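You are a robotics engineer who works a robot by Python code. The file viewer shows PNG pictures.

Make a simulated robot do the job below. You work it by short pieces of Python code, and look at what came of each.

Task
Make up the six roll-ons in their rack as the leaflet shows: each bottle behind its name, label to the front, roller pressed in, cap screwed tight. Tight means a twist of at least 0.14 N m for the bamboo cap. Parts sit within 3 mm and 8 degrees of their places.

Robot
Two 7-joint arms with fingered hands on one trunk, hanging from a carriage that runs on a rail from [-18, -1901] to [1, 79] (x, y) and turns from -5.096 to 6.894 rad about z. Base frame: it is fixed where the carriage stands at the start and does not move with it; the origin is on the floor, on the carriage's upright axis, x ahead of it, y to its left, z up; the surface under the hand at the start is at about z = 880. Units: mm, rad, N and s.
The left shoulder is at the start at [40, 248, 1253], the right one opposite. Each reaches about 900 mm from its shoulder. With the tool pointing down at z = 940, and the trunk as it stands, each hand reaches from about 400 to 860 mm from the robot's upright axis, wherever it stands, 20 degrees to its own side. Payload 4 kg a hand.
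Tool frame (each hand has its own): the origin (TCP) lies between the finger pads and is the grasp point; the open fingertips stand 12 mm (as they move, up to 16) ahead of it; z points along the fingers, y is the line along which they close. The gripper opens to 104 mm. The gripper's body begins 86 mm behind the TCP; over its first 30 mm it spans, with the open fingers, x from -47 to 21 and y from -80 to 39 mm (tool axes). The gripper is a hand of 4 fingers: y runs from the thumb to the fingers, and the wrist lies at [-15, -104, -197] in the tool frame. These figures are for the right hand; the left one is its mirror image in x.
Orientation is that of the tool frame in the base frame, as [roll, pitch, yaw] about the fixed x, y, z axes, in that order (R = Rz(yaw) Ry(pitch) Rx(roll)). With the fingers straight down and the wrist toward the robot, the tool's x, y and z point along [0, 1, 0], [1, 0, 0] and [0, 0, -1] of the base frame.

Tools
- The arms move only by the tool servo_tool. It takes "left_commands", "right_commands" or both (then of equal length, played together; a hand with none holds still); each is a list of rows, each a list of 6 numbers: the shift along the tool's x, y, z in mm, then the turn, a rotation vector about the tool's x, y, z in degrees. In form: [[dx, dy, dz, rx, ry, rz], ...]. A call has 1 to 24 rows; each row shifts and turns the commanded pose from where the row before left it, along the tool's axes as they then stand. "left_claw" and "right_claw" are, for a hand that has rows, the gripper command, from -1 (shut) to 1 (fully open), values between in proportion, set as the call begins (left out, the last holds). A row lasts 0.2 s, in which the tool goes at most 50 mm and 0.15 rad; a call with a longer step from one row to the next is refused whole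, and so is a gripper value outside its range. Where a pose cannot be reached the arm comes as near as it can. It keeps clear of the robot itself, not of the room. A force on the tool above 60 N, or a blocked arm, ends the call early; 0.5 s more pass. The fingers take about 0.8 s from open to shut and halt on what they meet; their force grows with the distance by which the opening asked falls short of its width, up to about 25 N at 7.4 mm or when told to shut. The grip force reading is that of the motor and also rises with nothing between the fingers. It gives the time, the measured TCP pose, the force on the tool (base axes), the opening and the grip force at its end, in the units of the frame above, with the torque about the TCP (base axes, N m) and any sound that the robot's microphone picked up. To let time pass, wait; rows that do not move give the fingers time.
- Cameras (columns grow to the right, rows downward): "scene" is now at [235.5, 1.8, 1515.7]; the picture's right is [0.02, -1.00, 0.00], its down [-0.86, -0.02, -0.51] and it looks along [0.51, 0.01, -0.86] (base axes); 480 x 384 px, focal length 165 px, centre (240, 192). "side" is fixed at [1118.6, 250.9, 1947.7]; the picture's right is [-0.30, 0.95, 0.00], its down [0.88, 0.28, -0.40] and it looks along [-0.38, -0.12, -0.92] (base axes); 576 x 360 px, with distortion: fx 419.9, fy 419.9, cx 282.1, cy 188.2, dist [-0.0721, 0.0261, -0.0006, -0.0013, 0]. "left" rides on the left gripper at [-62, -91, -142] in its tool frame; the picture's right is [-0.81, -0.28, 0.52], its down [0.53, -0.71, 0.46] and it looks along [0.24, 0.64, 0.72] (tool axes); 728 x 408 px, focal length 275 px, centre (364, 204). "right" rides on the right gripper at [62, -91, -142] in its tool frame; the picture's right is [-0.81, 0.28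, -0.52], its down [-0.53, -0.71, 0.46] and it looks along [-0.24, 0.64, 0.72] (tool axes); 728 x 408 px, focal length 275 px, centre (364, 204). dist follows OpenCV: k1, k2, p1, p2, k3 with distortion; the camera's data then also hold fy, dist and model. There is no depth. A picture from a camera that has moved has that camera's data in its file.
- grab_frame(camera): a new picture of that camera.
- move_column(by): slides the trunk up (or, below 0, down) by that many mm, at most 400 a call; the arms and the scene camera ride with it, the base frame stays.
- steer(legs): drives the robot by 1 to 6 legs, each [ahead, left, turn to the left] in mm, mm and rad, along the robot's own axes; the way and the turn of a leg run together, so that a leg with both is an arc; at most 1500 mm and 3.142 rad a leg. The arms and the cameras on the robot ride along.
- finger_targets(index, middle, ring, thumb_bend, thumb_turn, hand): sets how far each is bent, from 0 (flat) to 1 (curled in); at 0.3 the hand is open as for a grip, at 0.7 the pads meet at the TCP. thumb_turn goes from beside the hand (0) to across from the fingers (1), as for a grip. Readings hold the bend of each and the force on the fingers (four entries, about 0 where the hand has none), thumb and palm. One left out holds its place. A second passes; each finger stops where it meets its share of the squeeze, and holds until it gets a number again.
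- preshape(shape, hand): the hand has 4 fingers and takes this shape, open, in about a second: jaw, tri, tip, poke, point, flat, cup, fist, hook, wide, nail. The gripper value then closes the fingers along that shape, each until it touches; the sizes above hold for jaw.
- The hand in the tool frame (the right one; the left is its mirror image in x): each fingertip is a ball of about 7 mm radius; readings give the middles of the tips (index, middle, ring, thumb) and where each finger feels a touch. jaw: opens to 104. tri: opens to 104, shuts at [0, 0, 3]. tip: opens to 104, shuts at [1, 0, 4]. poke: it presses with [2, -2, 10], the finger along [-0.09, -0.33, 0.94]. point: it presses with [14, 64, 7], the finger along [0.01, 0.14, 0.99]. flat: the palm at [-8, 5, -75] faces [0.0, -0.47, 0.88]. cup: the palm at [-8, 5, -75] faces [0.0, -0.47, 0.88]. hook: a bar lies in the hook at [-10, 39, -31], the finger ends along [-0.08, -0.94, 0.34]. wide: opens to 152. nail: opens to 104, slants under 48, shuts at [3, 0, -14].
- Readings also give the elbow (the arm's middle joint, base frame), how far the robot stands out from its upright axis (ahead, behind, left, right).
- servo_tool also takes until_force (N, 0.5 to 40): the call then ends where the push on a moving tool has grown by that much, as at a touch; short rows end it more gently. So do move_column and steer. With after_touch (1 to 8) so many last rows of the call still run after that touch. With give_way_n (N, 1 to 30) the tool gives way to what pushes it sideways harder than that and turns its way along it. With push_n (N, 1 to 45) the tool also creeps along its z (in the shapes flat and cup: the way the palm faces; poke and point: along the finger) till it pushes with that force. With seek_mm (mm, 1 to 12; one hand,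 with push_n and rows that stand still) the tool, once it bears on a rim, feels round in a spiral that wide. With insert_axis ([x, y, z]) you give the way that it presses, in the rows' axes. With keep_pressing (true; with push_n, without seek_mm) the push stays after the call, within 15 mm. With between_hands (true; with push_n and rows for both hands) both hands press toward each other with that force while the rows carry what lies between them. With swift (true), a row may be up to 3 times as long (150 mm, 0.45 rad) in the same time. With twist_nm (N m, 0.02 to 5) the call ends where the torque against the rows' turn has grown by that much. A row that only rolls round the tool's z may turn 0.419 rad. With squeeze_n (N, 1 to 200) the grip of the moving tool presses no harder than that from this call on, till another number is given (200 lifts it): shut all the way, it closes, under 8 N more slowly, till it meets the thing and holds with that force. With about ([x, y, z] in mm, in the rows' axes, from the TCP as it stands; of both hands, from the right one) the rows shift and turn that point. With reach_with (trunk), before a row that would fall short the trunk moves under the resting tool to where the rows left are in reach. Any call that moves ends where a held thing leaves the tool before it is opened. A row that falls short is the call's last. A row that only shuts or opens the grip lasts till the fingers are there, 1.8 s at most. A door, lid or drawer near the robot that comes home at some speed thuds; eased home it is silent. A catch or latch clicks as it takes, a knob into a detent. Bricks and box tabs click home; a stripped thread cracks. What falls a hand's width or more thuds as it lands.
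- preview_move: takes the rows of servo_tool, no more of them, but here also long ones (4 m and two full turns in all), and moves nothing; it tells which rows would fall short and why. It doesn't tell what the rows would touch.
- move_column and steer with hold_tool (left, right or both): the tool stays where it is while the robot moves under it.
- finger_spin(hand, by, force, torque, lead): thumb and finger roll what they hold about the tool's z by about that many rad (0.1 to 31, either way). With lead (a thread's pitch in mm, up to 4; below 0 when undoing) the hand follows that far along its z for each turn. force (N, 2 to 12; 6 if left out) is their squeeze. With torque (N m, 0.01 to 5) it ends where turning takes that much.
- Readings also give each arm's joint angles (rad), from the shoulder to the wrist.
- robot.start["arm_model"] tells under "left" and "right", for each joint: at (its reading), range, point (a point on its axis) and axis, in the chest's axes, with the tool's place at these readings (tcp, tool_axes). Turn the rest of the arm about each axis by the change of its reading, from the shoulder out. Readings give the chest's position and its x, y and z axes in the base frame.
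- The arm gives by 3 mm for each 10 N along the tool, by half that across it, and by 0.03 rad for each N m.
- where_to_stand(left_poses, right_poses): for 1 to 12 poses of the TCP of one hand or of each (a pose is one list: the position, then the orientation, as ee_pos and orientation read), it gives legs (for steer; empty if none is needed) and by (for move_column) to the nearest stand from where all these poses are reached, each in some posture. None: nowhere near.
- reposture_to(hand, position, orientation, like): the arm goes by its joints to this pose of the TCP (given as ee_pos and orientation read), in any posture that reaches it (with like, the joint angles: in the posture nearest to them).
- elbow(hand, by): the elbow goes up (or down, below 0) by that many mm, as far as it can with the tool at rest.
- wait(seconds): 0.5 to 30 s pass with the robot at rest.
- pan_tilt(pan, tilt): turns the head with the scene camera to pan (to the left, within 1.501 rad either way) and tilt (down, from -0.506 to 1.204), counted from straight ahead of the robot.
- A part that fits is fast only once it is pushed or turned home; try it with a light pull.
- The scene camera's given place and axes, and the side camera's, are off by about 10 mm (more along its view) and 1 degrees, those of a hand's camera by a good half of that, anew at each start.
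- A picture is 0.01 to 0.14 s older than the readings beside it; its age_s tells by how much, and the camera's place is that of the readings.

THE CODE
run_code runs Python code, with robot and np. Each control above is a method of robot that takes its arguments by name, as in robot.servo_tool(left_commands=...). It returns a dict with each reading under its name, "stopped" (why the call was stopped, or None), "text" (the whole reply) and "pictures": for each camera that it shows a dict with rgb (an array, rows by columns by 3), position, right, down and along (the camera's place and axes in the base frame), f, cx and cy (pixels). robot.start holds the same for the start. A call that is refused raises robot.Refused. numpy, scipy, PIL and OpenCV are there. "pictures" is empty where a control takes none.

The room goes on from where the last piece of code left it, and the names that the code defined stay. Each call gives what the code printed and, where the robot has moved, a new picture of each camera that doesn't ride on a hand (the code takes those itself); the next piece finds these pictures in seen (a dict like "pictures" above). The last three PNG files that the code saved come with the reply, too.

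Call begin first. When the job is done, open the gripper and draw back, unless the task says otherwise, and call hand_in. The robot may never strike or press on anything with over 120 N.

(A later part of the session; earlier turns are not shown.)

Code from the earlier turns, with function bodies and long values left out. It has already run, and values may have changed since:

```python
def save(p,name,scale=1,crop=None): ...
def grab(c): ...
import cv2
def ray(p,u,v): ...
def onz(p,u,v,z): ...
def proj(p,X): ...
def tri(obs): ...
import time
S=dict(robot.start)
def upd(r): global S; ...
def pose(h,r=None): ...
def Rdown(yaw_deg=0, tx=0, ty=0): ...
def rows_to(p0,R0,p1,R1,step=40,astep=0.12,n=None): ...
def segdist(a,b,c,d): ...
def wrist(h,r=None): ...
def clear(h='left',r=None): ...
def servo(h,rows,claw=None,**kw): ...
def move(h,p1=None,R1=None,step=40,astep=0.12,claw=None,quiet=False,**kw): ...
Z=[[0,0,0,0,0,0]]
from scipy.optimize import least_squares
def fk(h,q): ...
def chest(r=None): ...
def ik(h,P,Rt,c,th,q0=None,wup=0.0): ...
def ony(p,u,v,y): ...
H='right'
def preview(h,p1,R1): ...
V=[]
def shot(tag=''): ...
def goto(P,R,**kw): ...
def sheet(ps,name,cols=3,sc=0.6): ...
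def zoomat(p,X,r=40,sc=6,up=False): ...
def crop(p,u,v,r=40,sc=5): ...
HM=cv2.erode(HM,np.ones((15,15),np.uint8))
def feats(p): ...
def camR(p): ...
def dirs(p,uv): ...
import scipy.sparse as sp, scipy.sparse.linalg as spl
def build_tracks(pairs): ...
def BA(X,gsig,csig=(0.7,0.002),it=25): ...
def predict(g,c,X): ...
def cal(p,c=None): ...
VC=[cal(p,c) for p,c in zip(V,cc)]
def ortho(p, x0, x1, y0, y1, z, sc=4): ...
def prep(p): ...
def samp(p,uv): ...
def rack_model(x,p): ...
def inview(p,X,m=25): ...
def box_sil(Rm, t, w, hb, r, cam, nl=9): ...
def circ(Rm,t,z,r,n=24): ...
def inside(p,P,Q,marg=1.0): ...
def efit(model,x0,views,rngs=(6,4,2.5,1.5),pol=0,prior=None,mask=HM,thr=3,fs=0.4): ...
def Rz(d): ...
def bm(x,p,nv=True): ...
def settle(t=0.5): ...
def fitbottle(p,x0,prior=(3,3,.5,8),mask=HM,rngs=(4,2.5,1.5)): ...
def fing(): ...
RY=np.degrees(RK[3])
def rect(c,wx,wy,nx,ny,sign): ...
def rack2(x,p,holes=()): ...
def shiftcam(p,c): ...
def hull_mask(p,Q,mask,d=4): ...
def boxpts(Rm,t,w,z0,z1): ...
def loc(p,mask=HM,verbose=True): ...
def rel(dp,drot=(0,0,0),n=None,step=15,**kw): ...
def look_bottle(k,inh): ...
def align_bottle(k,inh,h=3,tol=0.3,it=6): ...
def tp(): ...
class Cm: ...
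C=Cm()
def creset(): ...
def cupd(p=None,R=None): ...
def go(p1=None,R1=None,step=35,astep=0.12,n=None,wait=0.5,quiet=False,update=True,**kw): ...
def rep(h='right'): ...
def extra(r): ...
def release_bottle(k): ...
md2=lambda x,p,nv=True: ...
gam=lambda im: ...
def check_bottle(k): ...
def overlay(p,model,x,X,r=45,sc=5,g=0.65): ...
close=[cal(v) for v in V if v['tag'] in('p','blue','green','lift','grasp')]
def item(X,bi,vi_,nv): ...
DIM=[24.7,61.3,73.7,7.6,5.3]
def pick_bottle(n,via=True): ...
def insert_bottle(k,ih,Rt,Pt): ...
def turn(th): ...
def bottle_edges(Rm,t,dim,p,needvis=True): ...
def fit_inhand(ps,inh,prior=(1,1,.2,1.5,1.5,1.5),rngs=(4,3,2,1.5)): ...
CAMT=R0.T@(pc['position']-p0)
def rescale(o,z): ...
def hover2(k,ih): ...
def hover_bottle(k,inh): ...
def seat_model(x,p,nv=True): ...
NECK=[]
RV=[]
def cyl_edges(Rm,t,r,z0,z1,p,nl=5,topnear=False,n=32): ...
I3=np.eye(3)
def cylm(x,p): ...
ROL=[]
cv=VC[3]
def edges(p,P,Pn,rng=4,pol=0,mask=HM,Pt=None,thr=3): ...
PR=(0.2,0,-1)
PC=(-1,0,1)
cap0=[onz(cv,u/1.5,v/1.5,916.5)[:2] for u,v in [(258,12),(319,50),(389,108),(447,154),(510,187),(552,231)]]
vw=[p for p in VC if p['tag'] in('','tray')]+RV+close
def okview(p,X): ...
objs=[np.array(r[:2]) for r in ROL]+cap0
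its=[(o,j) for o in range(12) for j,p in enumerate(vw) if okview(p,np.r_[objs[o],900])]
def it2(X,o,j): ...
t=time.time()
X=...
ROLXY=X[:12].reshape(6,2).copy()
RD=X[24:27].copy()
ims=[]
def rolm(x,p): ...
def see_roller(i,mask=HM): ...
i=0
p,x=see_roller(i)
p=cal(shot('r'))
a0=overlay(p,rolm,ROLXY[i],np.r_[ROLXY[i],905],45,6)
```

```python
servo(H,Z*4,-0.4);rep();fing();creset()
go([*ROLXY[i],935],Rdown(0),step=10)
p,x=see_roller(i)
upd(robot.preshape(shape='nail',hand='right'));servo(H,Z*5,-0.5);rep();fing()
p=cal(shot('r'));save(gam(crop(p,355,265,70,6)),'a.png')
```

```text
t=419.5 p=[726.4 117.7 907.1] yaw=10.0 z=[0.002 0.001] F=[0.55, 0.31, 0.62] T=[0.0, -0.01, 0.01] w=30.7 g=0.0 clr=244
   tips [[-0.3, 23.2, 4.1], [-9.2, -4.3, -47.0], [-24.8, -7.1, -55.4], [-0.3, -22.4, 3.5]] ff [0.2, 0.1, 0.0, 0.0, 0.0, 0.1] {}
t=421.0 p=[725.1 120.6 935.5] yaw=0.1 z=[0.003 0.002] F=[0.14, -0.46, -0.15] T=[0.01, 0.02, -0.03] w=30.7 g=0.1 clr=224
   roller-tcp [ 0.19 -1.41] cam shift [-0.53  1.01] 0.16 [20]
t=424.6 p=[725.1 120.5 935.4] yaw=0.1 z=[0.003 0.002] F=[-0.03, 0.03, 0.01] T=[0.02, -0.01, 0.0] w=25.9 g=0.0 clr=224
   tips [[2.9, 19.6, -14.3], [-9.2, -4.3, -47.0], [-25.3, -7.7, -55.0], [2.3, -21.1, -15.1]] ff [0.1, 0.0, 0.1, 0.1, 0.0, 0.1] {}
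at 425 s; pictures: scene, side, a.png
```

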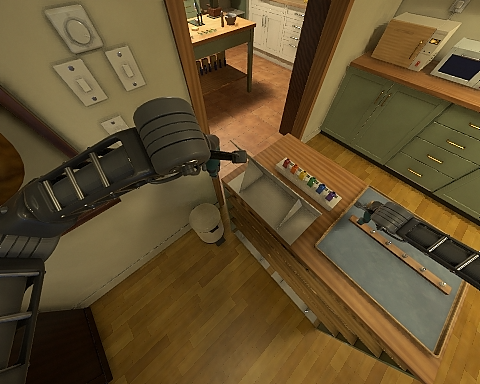

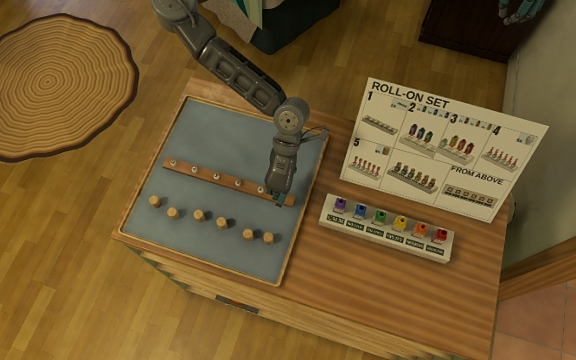

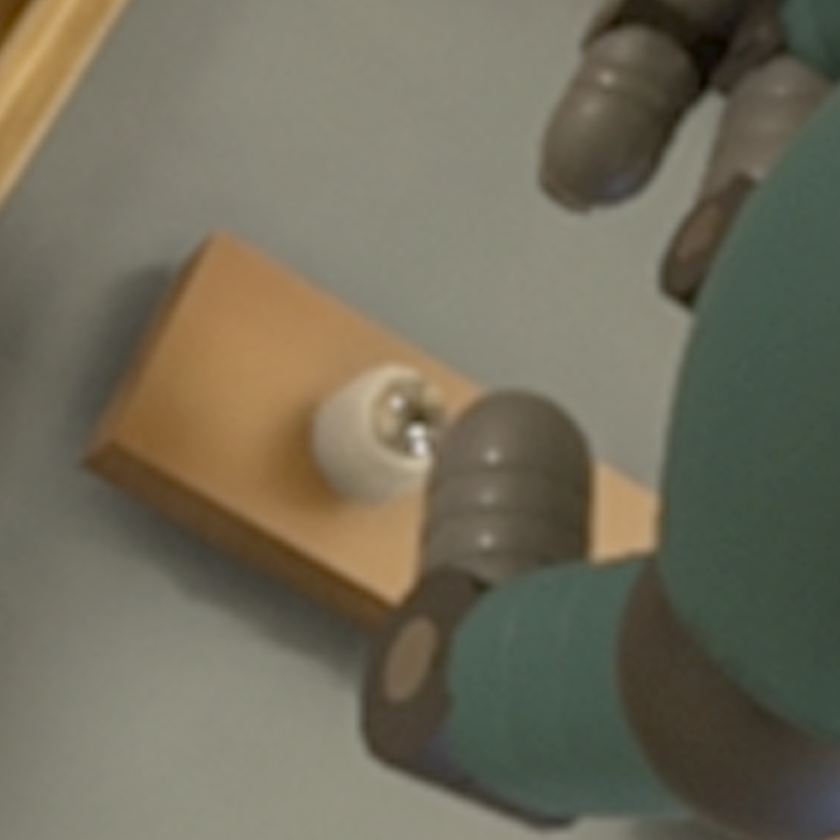

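```python
NO=np.array([2.6,-0.7,0])
servo(H,Z*3,-0.56)
def tcp_for(xy,z,R=None,off=NO):
    R=C.R if R is None else R;o=R@off;return np.array([xy[0]-o[0],xy[1]-o[1],z])
go(tcp_for(ROLXY[i],915),quiet=True);go(tcp_for(ROLXY[i],908),quiet=True);go(tcp_for(ROLXY[i],903));fing()
p=cal(shot('r'));a0=overlay(p,rolm,ROLXY[i],np.r_[ROLXY[i],905],45,6)
r=go(tcp_for(ROLXY[i],887),step=1.5,until_force=2);fing()
p=cal(shot('r'));sheet([a0,overlay(p,rolm,ROLXY[i],np.r_[ROLXY[i],905],45,6)],'a.png',2,1)
```

```text
t=429.1 p=[724.6 115.3 903. ] yaw=0.2 z=[0.005 0.002] F=[-0.07, 0.58, -0.21] T=[0.0, -0.01, -0.02] w=22.3 g=0.1 clr=230
   tips [[3.0, 19.2, -12.4], [-9.2, -4.3, -47.0], [-24.9, -7.3, -55.7], [2.7, -18.5, -15.2]] ff [0.0, 0.0, 0.1, 0.1, 0.1, 0.0] {}
   STOP stopped in row 11 (right hand): the force on the tool changed by as much as was asked; the commanded pose now lies on the row's line, as far along as the tool got
t=432.2 p=[726.3 114.9 890. ] yaw=0.2 z=[0.007 0.002] F=[0.05, -0.45, 1.58] T=[0.03, -0.01, 0.03] w=22.7 g=0.1 clr=234
   tips [[2.0, 18.8, -13.8], [-9.2, -4.3, -47.0], [-24.9, -7.3, -55.7], [2.7, -18.5, -15.2]] ff [1.5, 0.1, 0.0, 0.1, 0.1, 0.1] {'right_touch': [[6.3, 14.8, -7.9], None, None, None]}
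at 432 s; pictures: scene, side, a.png
```

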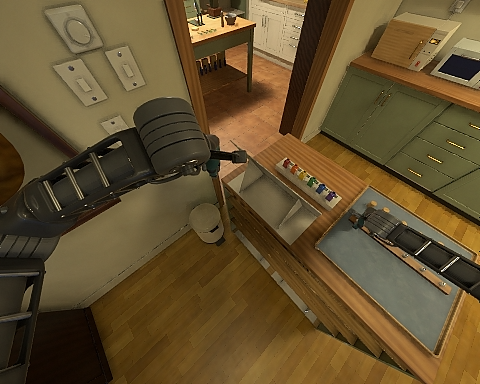

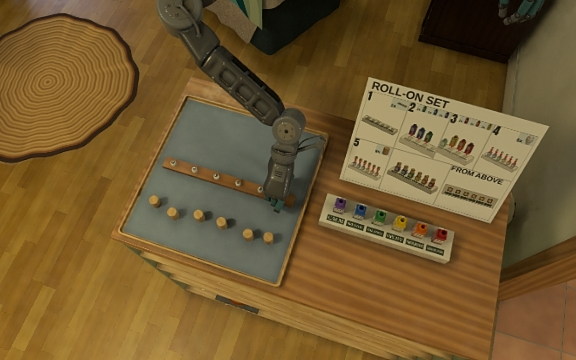

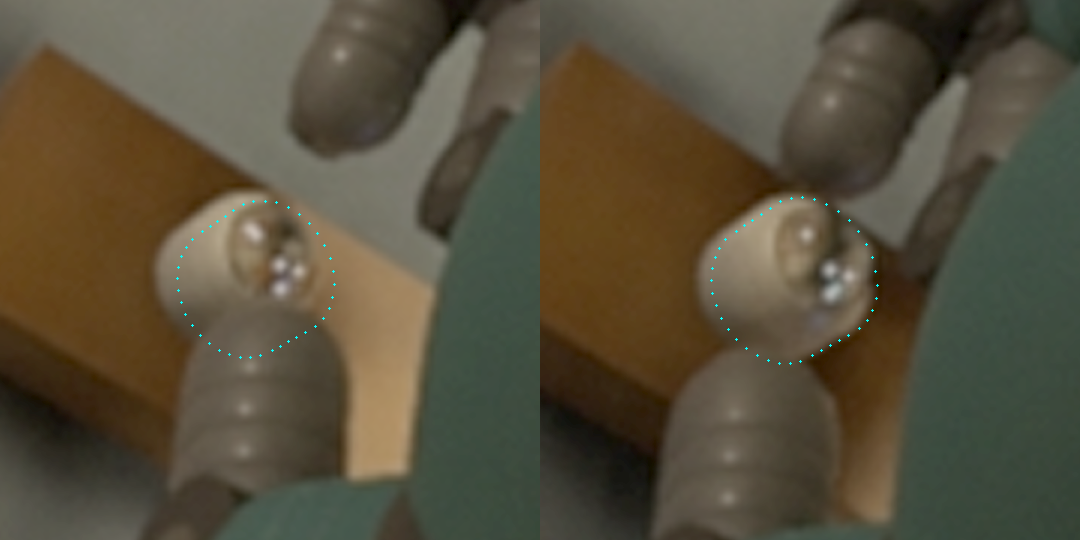

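```python
HN=np.full((408,728),255,np.uint8)
# nail shape: thumb tip and palm
def mkHN(tipv=0):
    m=np.full((408,728),255,np.uint8)
    poly=np.array([(728,157),(660,175),(567,150),(467,123),(440,127),(395,170),(390,250),(388,285),(376,268),(362,262),(352,275),(342,320),(345,345),(420,330),(483,273),(527,333),(583,373),(587,408),(728,408)])
    cv2.fillPoly(m,[poly.astype(np.int32)],0);return m
HN=mkHN()
def roller_in_tool(mask=HN,i=0):
    p=cal(shot('r'));p0,R0=pose(H)
    x,m,n=efit(rolm,ROLXY[i],[p],rngs=(5,2.5,1.5),pol=PR,prior=[3,3],mask=mask)
    o=R0.T@(np.r_[x,902]-p0);print('   roller in tool',np.round(o,2),'world',x,round(m,2),n)
    im=overlay(p,rolm,x,np.r_[x,905],45,6);return o,im
o,im=roller_in_tool()
mm=V[-1]['rgb'].copy();mm[HN==0]=mm[HN==0]//2+[60,0,0];sheet([im,gam(crop({'rgb':mm},360,255,45,6))],'a.png',2,1)
```

```text
roller in tool [  4.53  -1.2  -12.  ] world [725.009 119.402] 0.16 [30]
at 432 s; pictures: a.png
```

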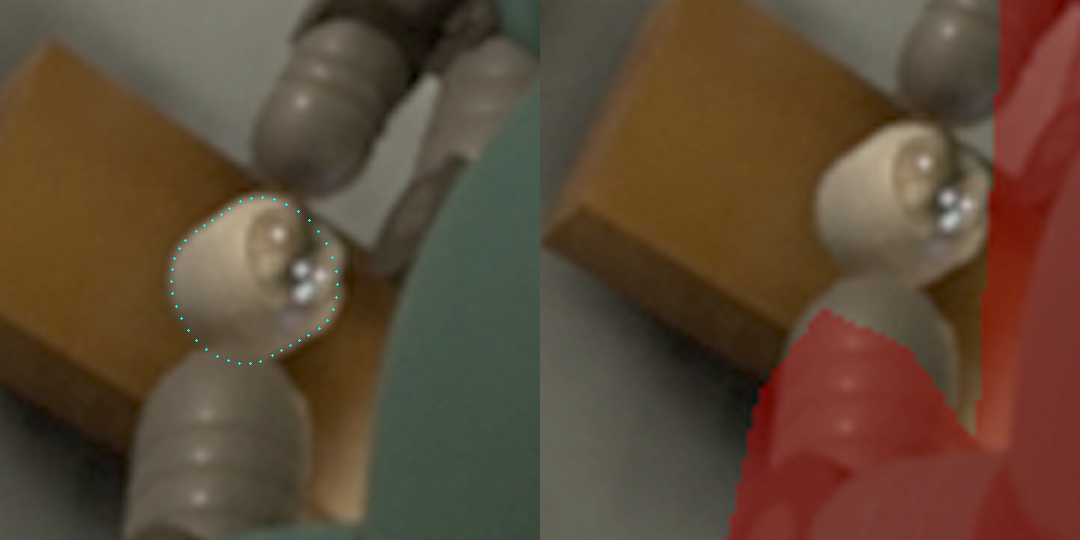

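```python
def tips_overlay(v,r=(6.2,7.2),c=(360,255),rr=45,sc=6):
    p=cal(v);p0,R0=pose(H,v['S']);im=gam(crop(p,*c,rr,sc)).copy()
    for j,rad in ((0,r[0]),(3,r[1])):
        X=p0+R0@np.array(v['S']['right_fingertips'][j]);d=X-p['position'];d/=np.linalg.norm(d);a=np.cross(d,[0,0,1]);a/=np.linalg.norm(a);b=np.cross(d,a)
        for an in np.arange(0,6.28,0.2):
            u=(proj(p,X+rad*(a*np.cos(an)+b*np.sin(an)))-np.array(c)+rr)*sc;cv2.circle(im,(int(u[0]),int(u[1])),1,(0,255,255),-1)
    return im
sheet([tips_overlay(v) for v in (V[-2],V[-3],V[-4],V[-8])],'a.png',2,1);print([v['S']['right_fingertips'][::3] for v in (V[-2],V[-3],V[-4],V[-8])])
```

```text
[[[2.0, 18.8, -13.8], [2.7, -18.5, -15.2]], [[3.0, 19.2, -12.4], [2.7, -18.5, -15.2]], [[2.9, 19.6, -14.3], [2.3, -21.1, -15.1]], [[0.7, 21.4, 3.6], [0.6, -21.6, 3.1]]]
at 432 s; pictures: a.png
```

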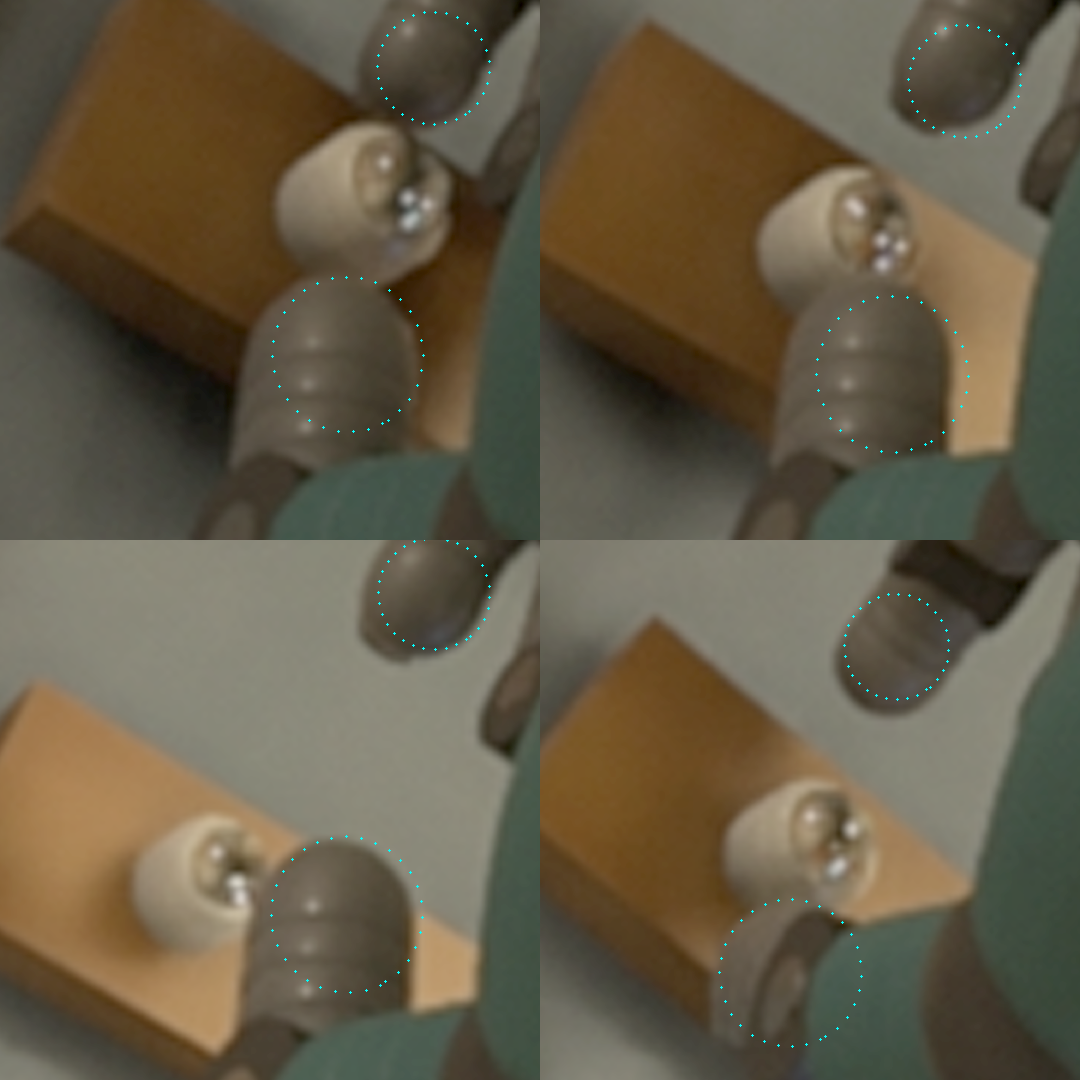

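```python
NO=np.array([3.6,-0.5,0])
r=servo(H,Z*3,-1,squeeze_n=5,push_n=2);rep();fing();extra(r)
r=servo(H,Z*3,-1,squeeze_n=8);rep();fing()
p=cal(shot('r'));a0=gam(crop(p,360,255,45,6));creset()
go(C.p+[0,0,16],step=4);fing()
p=cal(shot('r'));a1=gam(crop(p,360,255,45,6))
go(C.p+[0,0,40],step=10);fing()
p=cal(shot('r'));a2=gam(crop(p,360,255,45,6))
sheet([a0,a1,a2],'a.png',3,0.9)
```

```text
t=434.3 p=[727.3 113.5 889.7] yaw=0.2 z=[0.007 0.002] F=[-0.86, -0.69, 2.68] T=[0.02, -0.06, -0.01] w=11.1 g=5.7 clr=236
   tips [[4.0, 12.7, -14.6], [-8.8, -3.6, -56.8], [-25.3, -4.5, -64.7], [3.5, -14.5, -16.0]] ff [7.7, 0.0, 0.1, 0.0, 5.1, 0.1] {'right_touch': [[4.2, 10.0, -11.1], None, None, [3.6, -8.8, -16.1]]}
t=435.0 p=[727.6 113.9 889.9] yaw=0.2 z=[0.007 0.002] F=[-0.03, -0.48, 3.23] T=[-0.01, -0.03, 0.01] w=10.5 g=8.0 clr=236
   tips [[2.9, 11.8, -14.4], [-9.2, -3.1, -58.5], [-24.6, -4.8, -65.2], [3.5, -14.5, -16.0]] ff [10.1, 0.0, 0.0, 0.1, 7.4, 0.0] {'right_touch': [[3.4, 8.5, -10.0], None, None, [3.9, -8.1, -15.3]]}
t=436.7 p=[725.1 112.6 903.7] yaw=0.2 z=[0.005 0.002] F=[0.09, -0.07, -0.64] T=[0.02, 0.0, 0.0] w=9.9 g=7.8 clr=232
   tips [[3.3, 11.5, -12.5], [-8.8, -2.9, -58.2], [-24.8, -4.9, -65.2], [3.3, -13.6, -14.5]] ff [7.0, 0.0, 0.1, 0.0, 6.9, 0.0] {'right_touch': [[2.2, 7.3, -11.8], None, None, [4.1, -7.7, -14.7]]}
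t=438.4 p=[727.2 113.9 943.9] yaw=0.2 z=[0.005 0.002] F=[-0.09, -0.48, -0.14] T=[-0.04, 0.0, 0.02] w=9.9 g=8.1 clr=229
   tips [[3.3, 11.5, -12.5], [-8.8, -2.9, -58.2], [-24.8, -4.9, -65.2], [3.3, -13.6, -14.5]] ff [7.0, 0.0, 0.0, 0.0, 6.9, 0.0] {'right_touch': [[2.5, 6.9, -12.1], None, None, [3.7, -7.8, -15.0]]}
at 438 s; pictures: scene, side, a.png
```

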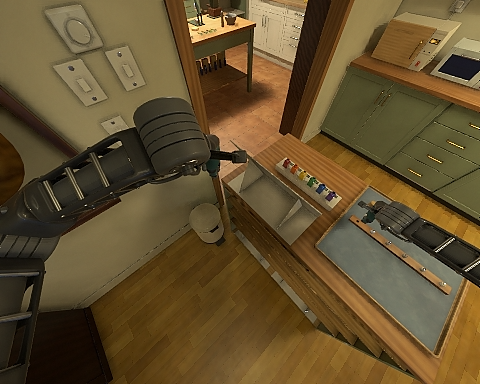

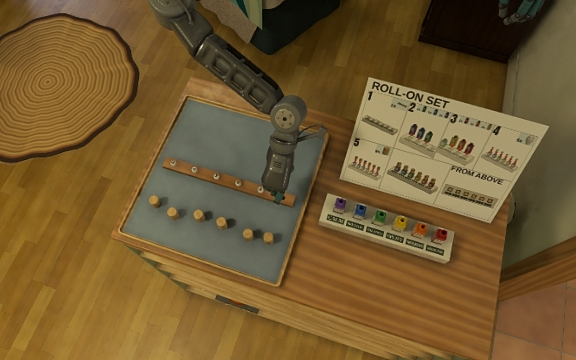

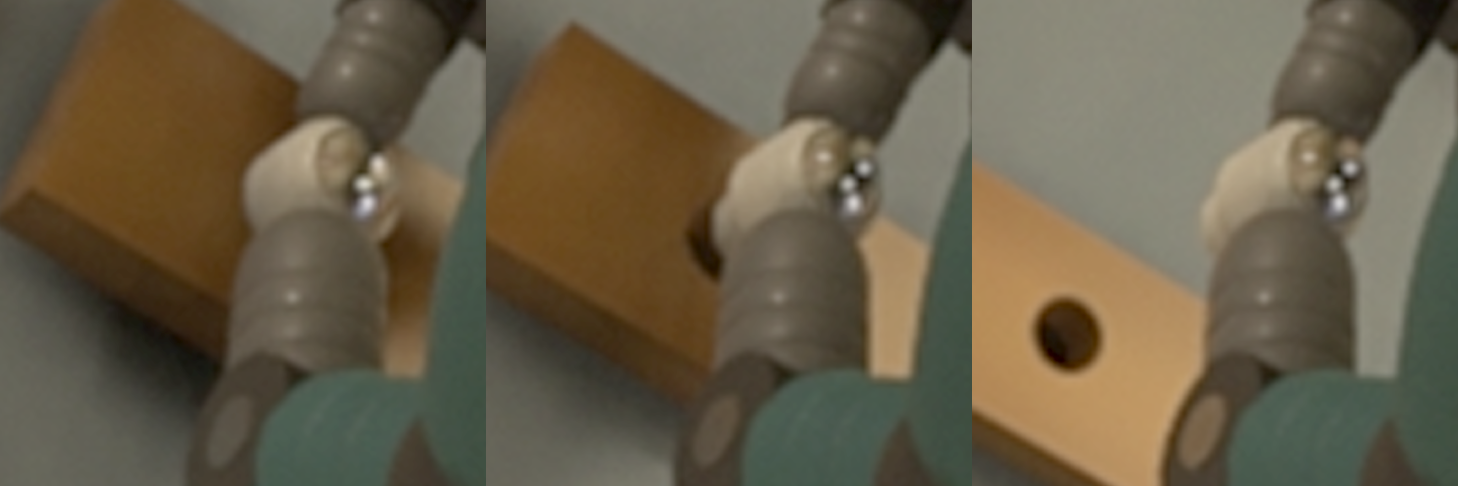

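```python
HN2=np.full((408,728),255,np.uint8)
poly=np.array([(728,157),(660,175),(567,150),(467,123),(440,127),(410,170),(398,240),(392,285),(386,262),(380,250),(370,246),(361,249),(355,258),(350,285),(340,330),(345,345),(420,330),(483,273),(527,333),(583,373),(587,408),(728,408)])
cv2.fillPoly(HN2,[poly.astype(np.int32)],0)
def hous(o,Rm,p,L=0):
    p0,R0=pose(H,p['S']);Rw=R0@Rm;t=p0+R0@o
    m=cyl_edges(Rw,t,7.6,0,8.3,p)
    if L:
        m2=cyl_edges(Rw,t,5.0,-L,-0.1,p);v=~inside(p,m2[0],m[0],0.5)
        return tuple(np.vstack([a,b]) for a,b in zip(m[:3],m2[:3]))+(np.r_[m[3],v],)
    return m
RU=Rdown(0).T
pg,pl=cal(V[-3]),cal(V[-1])
def fit_hous(p,z,x0=(3.6,-0.5),pol=0,mask=None):
    def md(x,p):
        P,N,T,v=hous(np.r_[x,z],RU,p);uv=proj(p,P);c=uv.mean(0);return P,N,T,v&(uv[:,0]<c[0]+4)
    x,m,n=efit(md,x0,[p],rngs=(3,2,1.5),pol=pol,prior=[2,2],mask=HN2 if mask is None else mask);return np.r_[x,z],m,n
og,m,n=fit_hous(pg,-8);print(og,m,n);ol,m,n=fit_hous(pl,-8);print(ol,m,n)
c0=lambda p:pose(H,p['S'])[0]+pose(H,p['S'])[1]@[3,0,-10]
sheet([overlay(pg,lambda x,p:hous(og,RU,p),None,c0(pg),25,10)]+[overlay(pl,lambda x,p:hous(ol,RU,p,L),None,c0(pl),25,10) for L in (7,10)],'a.png',3,0.9)
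```

```text
[ 4.153 -2.591 -8.   ] 0.04835716372351811 [15]
[ 5.179 -2.818 -8.   ] 0.13153749481924312 [15]
at 438 s; pictures: a.png
```

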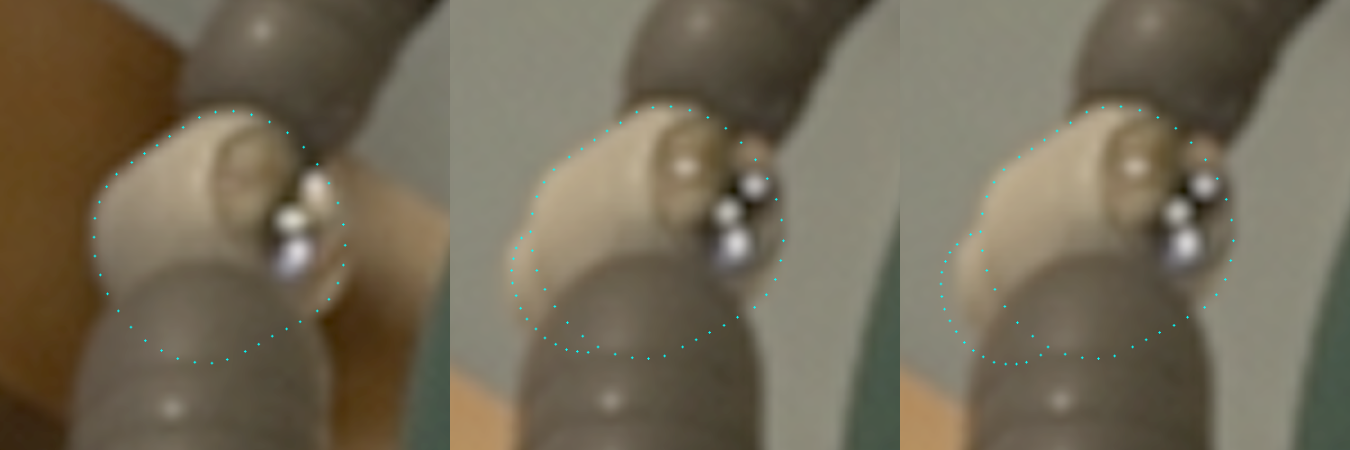

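```python
def slide(o,z): 
    d=o-CAMT;return CAMT+d*(z-CAMT[2])/d[2]
HN3=cv2.erode(HN2,np.ones((5,5),np.uint8));cv2.circle(HN3,(372,238),21,0,-1);cv2.fillPoly(HN3,[np.array([(365,225),(380,185),(440,125),(450,160),(400,240)])],0)
def look_neck(k,o,mask=HN3,show=True):
    p=cal(shot('n'));q=loc(p,mask,False)
    e=q['tp']+q['tR']@o-NECK[k]
    print('   flange-neck',np.round(e,2),'read',pose(H)[0],'true',np.round(q['tp'],1))
    return e,q
oR=slide(ol,-6.7);print(oR)
go([*C.p[:2],1010],quiet=True)
k=0;Rt=Rdown(0);Pt=NECK[k]-Rt@oR;print(Pt)
go(Pt+[0,0,45],Rt,quiet=True)
for h in (25,18,14,12):
    go(Pt+[0,0,h],Rt,quiet=True,update=False);e,q=look_neck(k,oR);cupd(q['tp'],q['tR'])
x=np.r_[NECK[k]-[0,0,DIM[2]],RY]
ol2,m,n=fit_hous(cal(V[-1]),-6.7,oR[:2]);print(ol2,m,n)
sheet([overlay(loc(cal(V[-4]),HN3,False),seat_model,x,NECK[k],40,7),overlay(q,seat_model,x,NECK[k],40,7)],'a.png',2,1)
```

```text
[ 4.594 -1.958 -6.7  ]
[718.247 262.545 959.48 ]
   flange-neck [ 1.84  0.05 23.82] read [719.4 264.1 983.3] true [720.  262.6 983.3]
   flange-neck [ 0.63  1.22 15.75] read [718.7 263.8 976.3] true [718.8 263.7 975.2]
   flange-neck [ 0.29 -0.03 14.57] read [717.7 261.6 974.4] true [718.5 262.5 974.1]
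   flange-neck [ 0.33  0.39 12.88] read [717.9 263.6 972.3] true [718.6 262.9 972.3]
[ 3.99  -1.339 -6.7  ] 0.09296097936453486 [13]
at 446 s; pictures: scene, side, a.png
```

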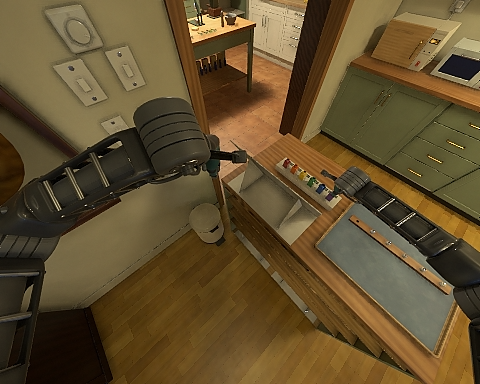

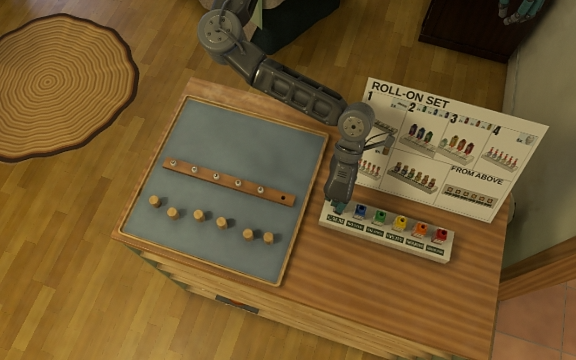

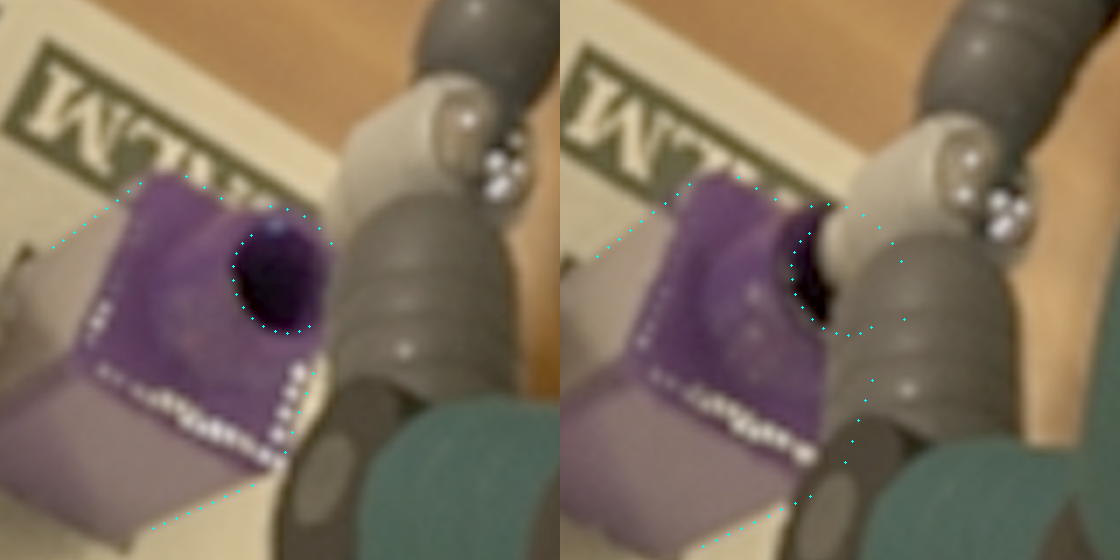

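```python
oR=np.array([4.3,-1.65,-6.7]);Pt=NECK[k]-Rt@oR
r=go(Pt+[0,0,-1],Rt,step=1.5,until_force=2);fing();extra(r)
e,q=look_neck(k,oR)
save(gam(crop(V[-1],360,255,45,8)),'a.png')
```

```text
STOP stopped in row 9 (right hand): the force on the tool changed by as much as was asked; the commanded pose now lies on the row's line, as far along as the tool got
t=449.6 p=[718.  262.3 959.4] yaw=-0.3 z=[0.003 0.003] F=[-0.1, 0.38, 0.95] T=[-0.02, -0.06, -0.04] w=9.9 g=7.9 clr=156
   tips [[2.5, 10.7, -13.5], [-8.8, -2.9, -58.2], [-25.0, -4.1, -66.7], [3.3, -13.6, -14.5]] ff [7.7, 0.0, 0.0, 0.0, 7.4, 0.1] {'right_touch': [[2.6, 5.4, -11.0], None, None, [2.9, -8.8, -15.1]]}
   >> heard: snap
   >> stopped in row 9 (right hand): the force on the tool changed by as much as was asked; the commanded pose now lies on the row's line, as far along as the tool got
   flange-neck [ 0.15 -1.43  0.17] read [718.  262.3 959.4] true [718.1 261.4 959.6]
at 450 s; pictures: scene, side, a.png
```

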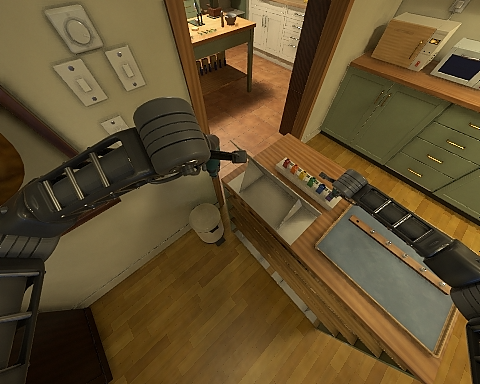

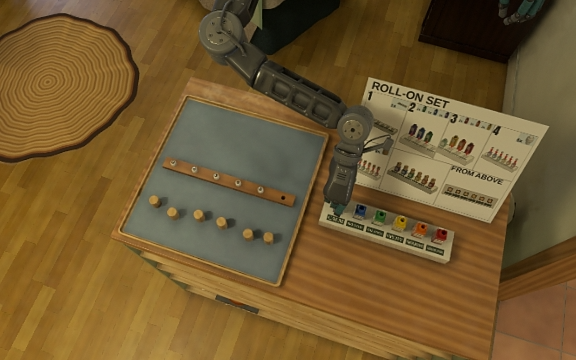

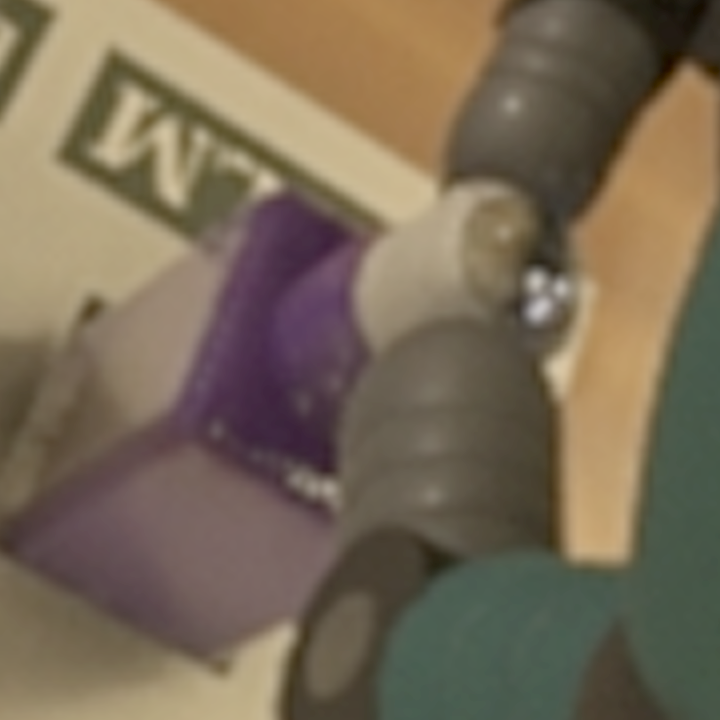

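```python
servo(H,Z*2,-1,squeeze_n=12)
r=go(C.p+[0,0,-5],step=1,until_force=6);fing();extra(r);e,q=look_neck(k,oR);a0=overlay(q,seat_model,x,NECK[k]-[0,0,10],45,6)
z0=C.p.copy()
r=go(C.p+[0,0,6],step=2,wait=1.0);extra(r);fing();e,q=look_neck(k,oR);a1=overlay(q,seat_model,x,NECK[k]-[0,0,10],45,6)
sheet([a0,a1],'a.png',2,1)
```

```text
STOP stopped in row 5 (right hand): the force on the tool changed by as much as was asked; the commanded pose now lies on the row's line, as far along as the tool got
t=452.3 p=[717.9 262.2 959.5] yaw=-0.3 z=[0.003 0.003] F=[0.23, 0.27, 0.64] T=[-0.04, -0.07, -0.02] w=9.2 g=11.9 clr=156
   tips [[3.4, 11.0, -13.5], [-8.8, -2.9, -58.2], [-25.0, -4.1, -66.7], [3.3, -13.6, -14.5]] ff [11.2, 0.0, 0.0, 0.0, 10.1, 0.0] {'right_touch': [[2.2, 5.8, -10.1], None, None, [3.7, -8.7, -15.0]]}
   >> stopped in row 5 (right hand): the force on the tool changed by as much as was asked; the commanded pose now lies on the row's line, as far along as the tool got
   flange-neck [ 0.19 -1.49  0.19] read [717.9 262.2 959.5] true [718.1 261.4 959.7]
t=454.3 p=[717.8 262.5 964.2] yaw=-0.3 z=[0.003 0.003] F=[0.83, -0.09, -0.72] T=[-0.02, -0.07, -0.03] w=8.7 g=12.2 clr=156
   tips [[3.0, 10.7, -13.2], [-8.8, -2.9, -58.2], [-25.0, -4.1, -66.7], [2.1, -13.8, -14.6]] ff [10.8, 0.1, 0.1, 0.0, 9.5, 0.0] {'right_touch': [[1.8, 5.4, -9.1], None, None, [3.4, -8.7, -14.5]]}
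   flange-neck [ 0.78 -0.25  5.13] read [717.8 262.5 964.2] true [718.7 262.6 964.6]
at 454 s; pictures: scene, side, a.png
```

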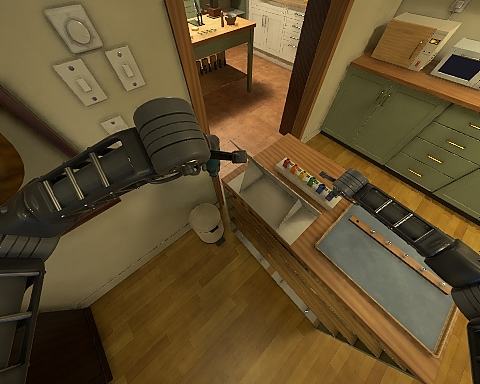

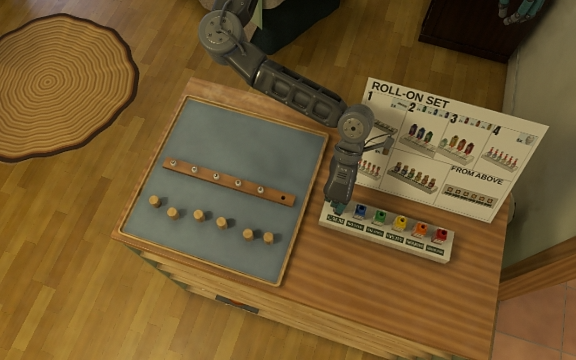

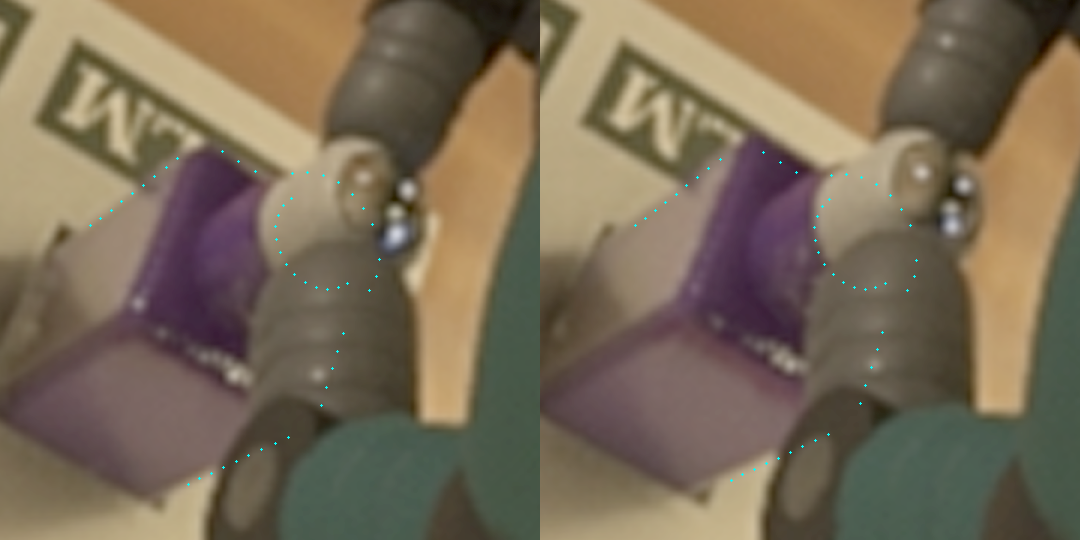

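```python
r=go(C.p+[0,0,-9],step=1.5,until_force=3);extra(r)
def release_roller():
    servo(H,Z*4,-0.54);go(C.p+[0,0,20],step=7,quiet=True);go([*C.p[:2],1010])
release_roller()
def pick_roller(i):
    xy=ROLXY[i]
    go([730,160,1010],Rdown(0),quiet=True) if C.p[1]>200 else None
    turn(0.85)
    go(tcp_for(xy,990),Rdown(0),quiet=True)
    go(tcp_for(xy,935),quiet=True)
    est=[]
    for z in (922,912):
        go(tcp_for(xy,z),quiet=True);p=cal(shot('r'))
        x,m,n=efit(rolm,xy,[p],rngs=(5,2.5,1.5),pol=PR,prior=[3,3],mask=HN2);est.append(x);print('   seen',np.round(x-xy,2),round(m,2),n)
    d=np.mean(est,0)-xy;assert np.abs(d).max()<3.5
    xy=xy+0.6*d
    go(tcp_for(xy,903),quiet=True)
    r=go(tcp_for(xy,887),step=1.5,until_force=2);fing();assert r['stopped'] and pose(H)[0][2]<893
    o,im=roller_in_tool(HN,i)
    if abs(o[0]-NO[0]-0.4)>1.5:
        go(C.p+[0,0,2.5]+C.R@[o[0]-NO[0]-0.4,0,0],quiet=True);r=go(C.p+[0,0,-6],step=1.5,until_force=2);o,im=roller_in_tool(HN,i)
    r=servo(H,Z*3,-1,squeeze_n=5,push_n=2);r=servo(H,Z*3,-1,squeeze_n=8);rep();fing()
    pg=cal(shot('r'));creset();zg=pose(H)[0][2]
    og,m,n=fit_hous(pg,zg-897.9)
    go(C.p+[0,0,16],step=4,quiet=True);go(C.p+[0,0,40],step=15);fing()
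    pl=cal(shot('r'));ol,m,n=fit_hous(pl,-6.7,slide(og,-6.7)[:2]);print('   og',og,'ol',ol)
    assert 7<S['right_gripper_width']<14
    return slide(og,-6.7),ol,[overlay(pg,lambda x,p:hous(og,RU,p),None,c0(pg),25,8),overlay(pl,lambda x,p:hous(ol,RU,p,7.5),None,c0(pl),25,8)]
def hover_roller(k,o1,o2):
    go([*C.p[:2],1010],quiet=True)
    if k>=3: go([730,160,1010],quiet=True);turn(1.2 if k<5 else 1.28)
    oR=(o1+o2)/2;Rt=Rdown(0);Pt=NECK[k]-Rt@oR
    go(Pt+[0,0,50],Rt,quiet=True);os_=[]
    for h in (25,18,14,12):
        go(Pt+[0,0,h],Rt,quiet=True,update=False);e,q=look_neck(k,oR);cupd(q['tp'],q['tR'])
        os_.append(fit_hous(cal(V[-1]),-6.7,oR[:2])[0])
    print('   in-hand',np.round(os_,1)[:,:2].tolist())
    oR=np.mean([o1,o2,np.median(os_,0)],0);Pt=NECK[k]-Rt@oR
    x=np.r_[NECK[k]-[0,0,DIM[2]],RY]
    return oR,Pt,overlay(q,seat_model,x,NECK[k],40,5)
o1,o2,ims=pick_roller(1)
oR,Pt,im=hover_roller(1,o1,o2)
sheet(ims+[im],'a.png',3,1)
```

```text
STOP stopped in row 6 (right hand): the force on the tool changed by as much as was asked; the commanded pose now lies on the row's line, as far along as the tool got
t=456.6 p=[719.5 262.1 960.7] yaw=-0.3 z=[0.004 0.002] F=[0.33, 0.0, 0.87] T=[0.01, -0.05, 0.03] w=8.8 g=12.4 clr=157
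   >> stopped in row 6 (right hand): the force on the tool changed by as much as was asked; the commanded pose now lies on the row's line, as far along as the tool got
t=460.9 p=[ 719.1  263.2 1009. ] yaw=-0.2 z=[0.003 0.003] F=[0.12, -0.05, 0.12] T=[-0.01, 0.01, -0.02] w=25.3 g=0.1 clr=170
   seen [-0.49  0.17] 0.1 [24]
   seen [-0.89  0.85] 0.09 [22]
   STOP stopped in row 11 (right hand): the force on the tool changed by as much as was asked; the commanded pose now lies on the row's line, as far along as the tool got
t=472.3 p=[725.1  52.5 890.5] yaw=0.1 z=[-0.003  0.001] F=[-0.78, 0.16, 2.33] T=[0.02, -0.06, 0.03] w=23.9 g=0.1 clr=279
   tips [[2.5, 19.0, -14.3], [-8.9, -3.5, -47.4], [-25.0, -7.1, -55.9], [1.9, -19.8, -15.3]] ff [2.8, 0.1, 0.0, 0.0, 0.1, 0.0] {'right_touch': [[5.9, 14.9, -7.3], None, None, None]}
   roller in tool [  2.08  -0.71 -11.5 ] world [724.418  54.569] 0.16 [29]
   STOP stopped in row 4 (right hand): the force on the tool changed by as much as was asked; the commanded pose now lies on the row's line, as far along as the tool got
t=475.2 p=[725.8  49.8 889.9] yaw=0.1 z=[-0.005 -0.   ] F=[-0.15, -0.35, 1.43] T=[0.03, -0.01, -0.03] w=23.7 g=0.0 clr=282
   roller in tool [  3.37  -1.03 -12.1 ] world [724.818  53.171] 0.21 [32]
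t=477.8 p=[726.1  49.8 889.8] yaw=0.1 z=[-0.003 -0.   ] F=[0.62, -0.19, 2.1] T=[0.03, 0.0, 0.01] w=10.5 g=7.9 clr=282
   tips [[3.2, 12.1, -13.6], [-8.0, -1.9, -57.4], [-25.0, -4.0, -65.5], [2.6, -13.6, -15.4]] ff [9.7, 0.0, 0.0, 0.1, 6.2, 0.0] {'right_touch': [[4.1, 8.2, -11.1], None, None, [3.8, -8.2, -15.4]]}
t=480.9 p=[724.8  50.3 944.8] yaw=0.1 z=[-0.005 -0.   ] F=[-0.05, 0.05, 0.15] T=[0.02, -0.01, 0.0] w=10.4 g=7.5 clr=276
   tips [[3.2, 12.1, -13.6], [-7.3, -2.4, -58.8], [-25.0, -4.0, -65.5], [2.6, -13.6, -15.4]] ff [6.4, 0.0, 0.1, 0.0, 6.4, 0.0] {'right_touch': [[3.1, 7.1, -13.5], None, None, [4.1, -8.0, -15.4]]}
   og [ 3.85  -1.646 -8.1  ] ol [ 4.461 -1.036 -6.7  ]
   flange-neck [ 0.14  0.71 23.43] read [718.9 316.3 983. ] true [719.1 316.8 982.8]
   flange-neck [ 0.59 -0.39 19.52] read [719.3 316.4 977.4] true [719.5 315.8 978.9]
   flange-neck [ 0.56  0.56 14.53] read [719.5 316.5 973.4] true [719.5 316.7 973.9]
   flange-neck [ 0.82  0.59 11.82] read [719.5 316.4 970.9] true [719.8 316.7 971.2]
   in-hand [[4.0, -1.5], [5.5, -2.6], [4.2, -1.9], [2.9, -2.3]]
at 489 s; pictures: scene, side, a.png
```

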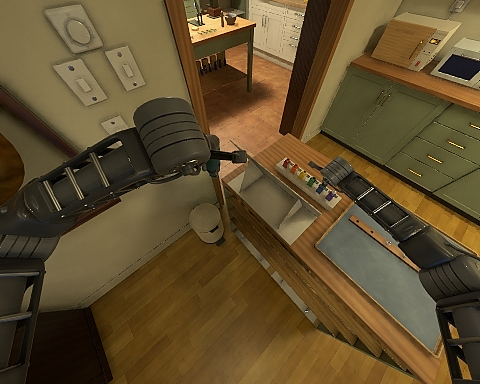

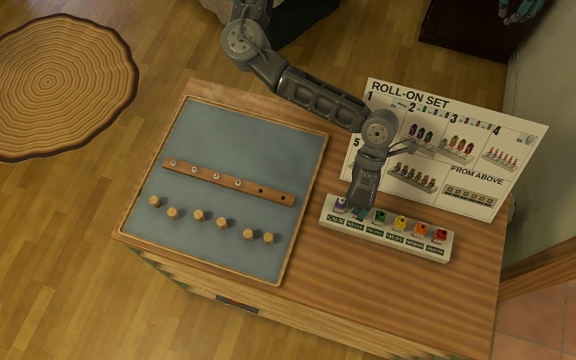

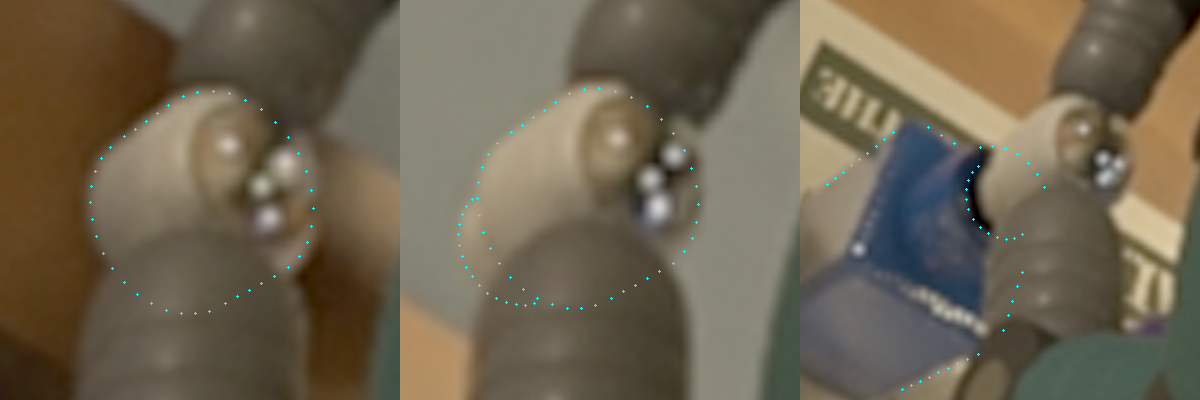

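```python
def heard(r): return [l for l in r['text'].split('\n') if l.startswith('heard')]
def seat_roller(k,oR,Pt):
    x=np.r_[NECK[k]-[0,0,DIM[2]],RY]
    r=go(Pt+[0,0,-2],Rdown(0),step=1.5,until_force=2.5);hs=heard(r);print('   ',hs)
    e,q=look_neck(k,oR)
    if e[2]>3:
        return False,[overlay(q,seat_model,x,NECK[k]-[0,0,10],40,5)]
    servo(H,Z*2,-1,squeeze_n=12)
    r=go(C.p+[0,0,-5],step=1,until_force=7);hs+=heard(r);print('   ',hs);e,q=look_neck(k,oR);a0=overlay(q,seat_model,x,NECK[k]-[0,0,10],40,5)
    r=go(C.p+[0,0,5],step=2,wait=1.5);f=S['right_mean force'][2];e,q=look_neck(k,oR);a1=overlay(q,seat_model,x,NECK[k]-[0,0,10],40,5)
    r=go(C.p+[0,0,-9],step=1.5,until_force=3)
    return any('snap' in h for h in hs) and f<-0.35,[a0,a1]
ok,ims=seat_roller(1,oR,Pt);print(ok);sheet(ims,'a.png',2,1)
```

```text
STOP stopped in row 10 (right hand): the force on the tool changed by as much as was asked; the commanded pose now lies on the row's line, as far along as the tool got
t=492.2 p=[717.9 315.3 959.9] yaw=0.0 z=[-0.004  0.001] F=[0.19, -0.27, 0.75] T=[0.03, -0.01, 0.0] w=10.4 g=5.1 clr=142
    ['heard: snap']
   flange-neck [-1.49 -0.58  0.6 ] read [717.9 315.3 959.9] true [717.9 315.5 960. ]
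   STOP stopped in row 5 (right hand): the force on the tool changed by as much as was asked; the commanded pose now lies on the row's line, as far along as the tool got
t=495.3 p=[718.5 315.5 958.9] yaw=0.0 z=[-0.001 -0.   ] F=[0.77, -0.75, 2.0] T=[0.01, -0.06, 0.01] w=9.8 g=11.8 clr=141
    ['heard: snap']
   flange-neck [-0.07 -1.02 -1.29] read [718.5 315.5 958.9] true [719.3 315.  958.1]
t=497.7 p=[717.9 316.3 962.8] yaw=0.0 z=[-0.003 -0.001] F=[0.26, -0.12, -0.93] T=[-0.01, -0.01, 0.01] w=9.7 g=5.4 clr=142
   flange-neck [-1.94 -0.5   3.93] read [717.9 316.3 962.8] true [717.4 315.5 963.4]
   STOP stopped in row 6 (right hand): the force on the tool changed by as much as was asked; the commanded pose now lies on the row's line, as far along as the tool got
t=499.9 p=[717.7 315.4 959.9] yaw=0.0 z=[-0.003 -0.   ] F=[1.12, -0.2, 1.02] T=[0.01, 0.0, 0.01] w=9.7 g=6.0 clr=142
True
at 500 s; pictures: scene, side, a.png
```

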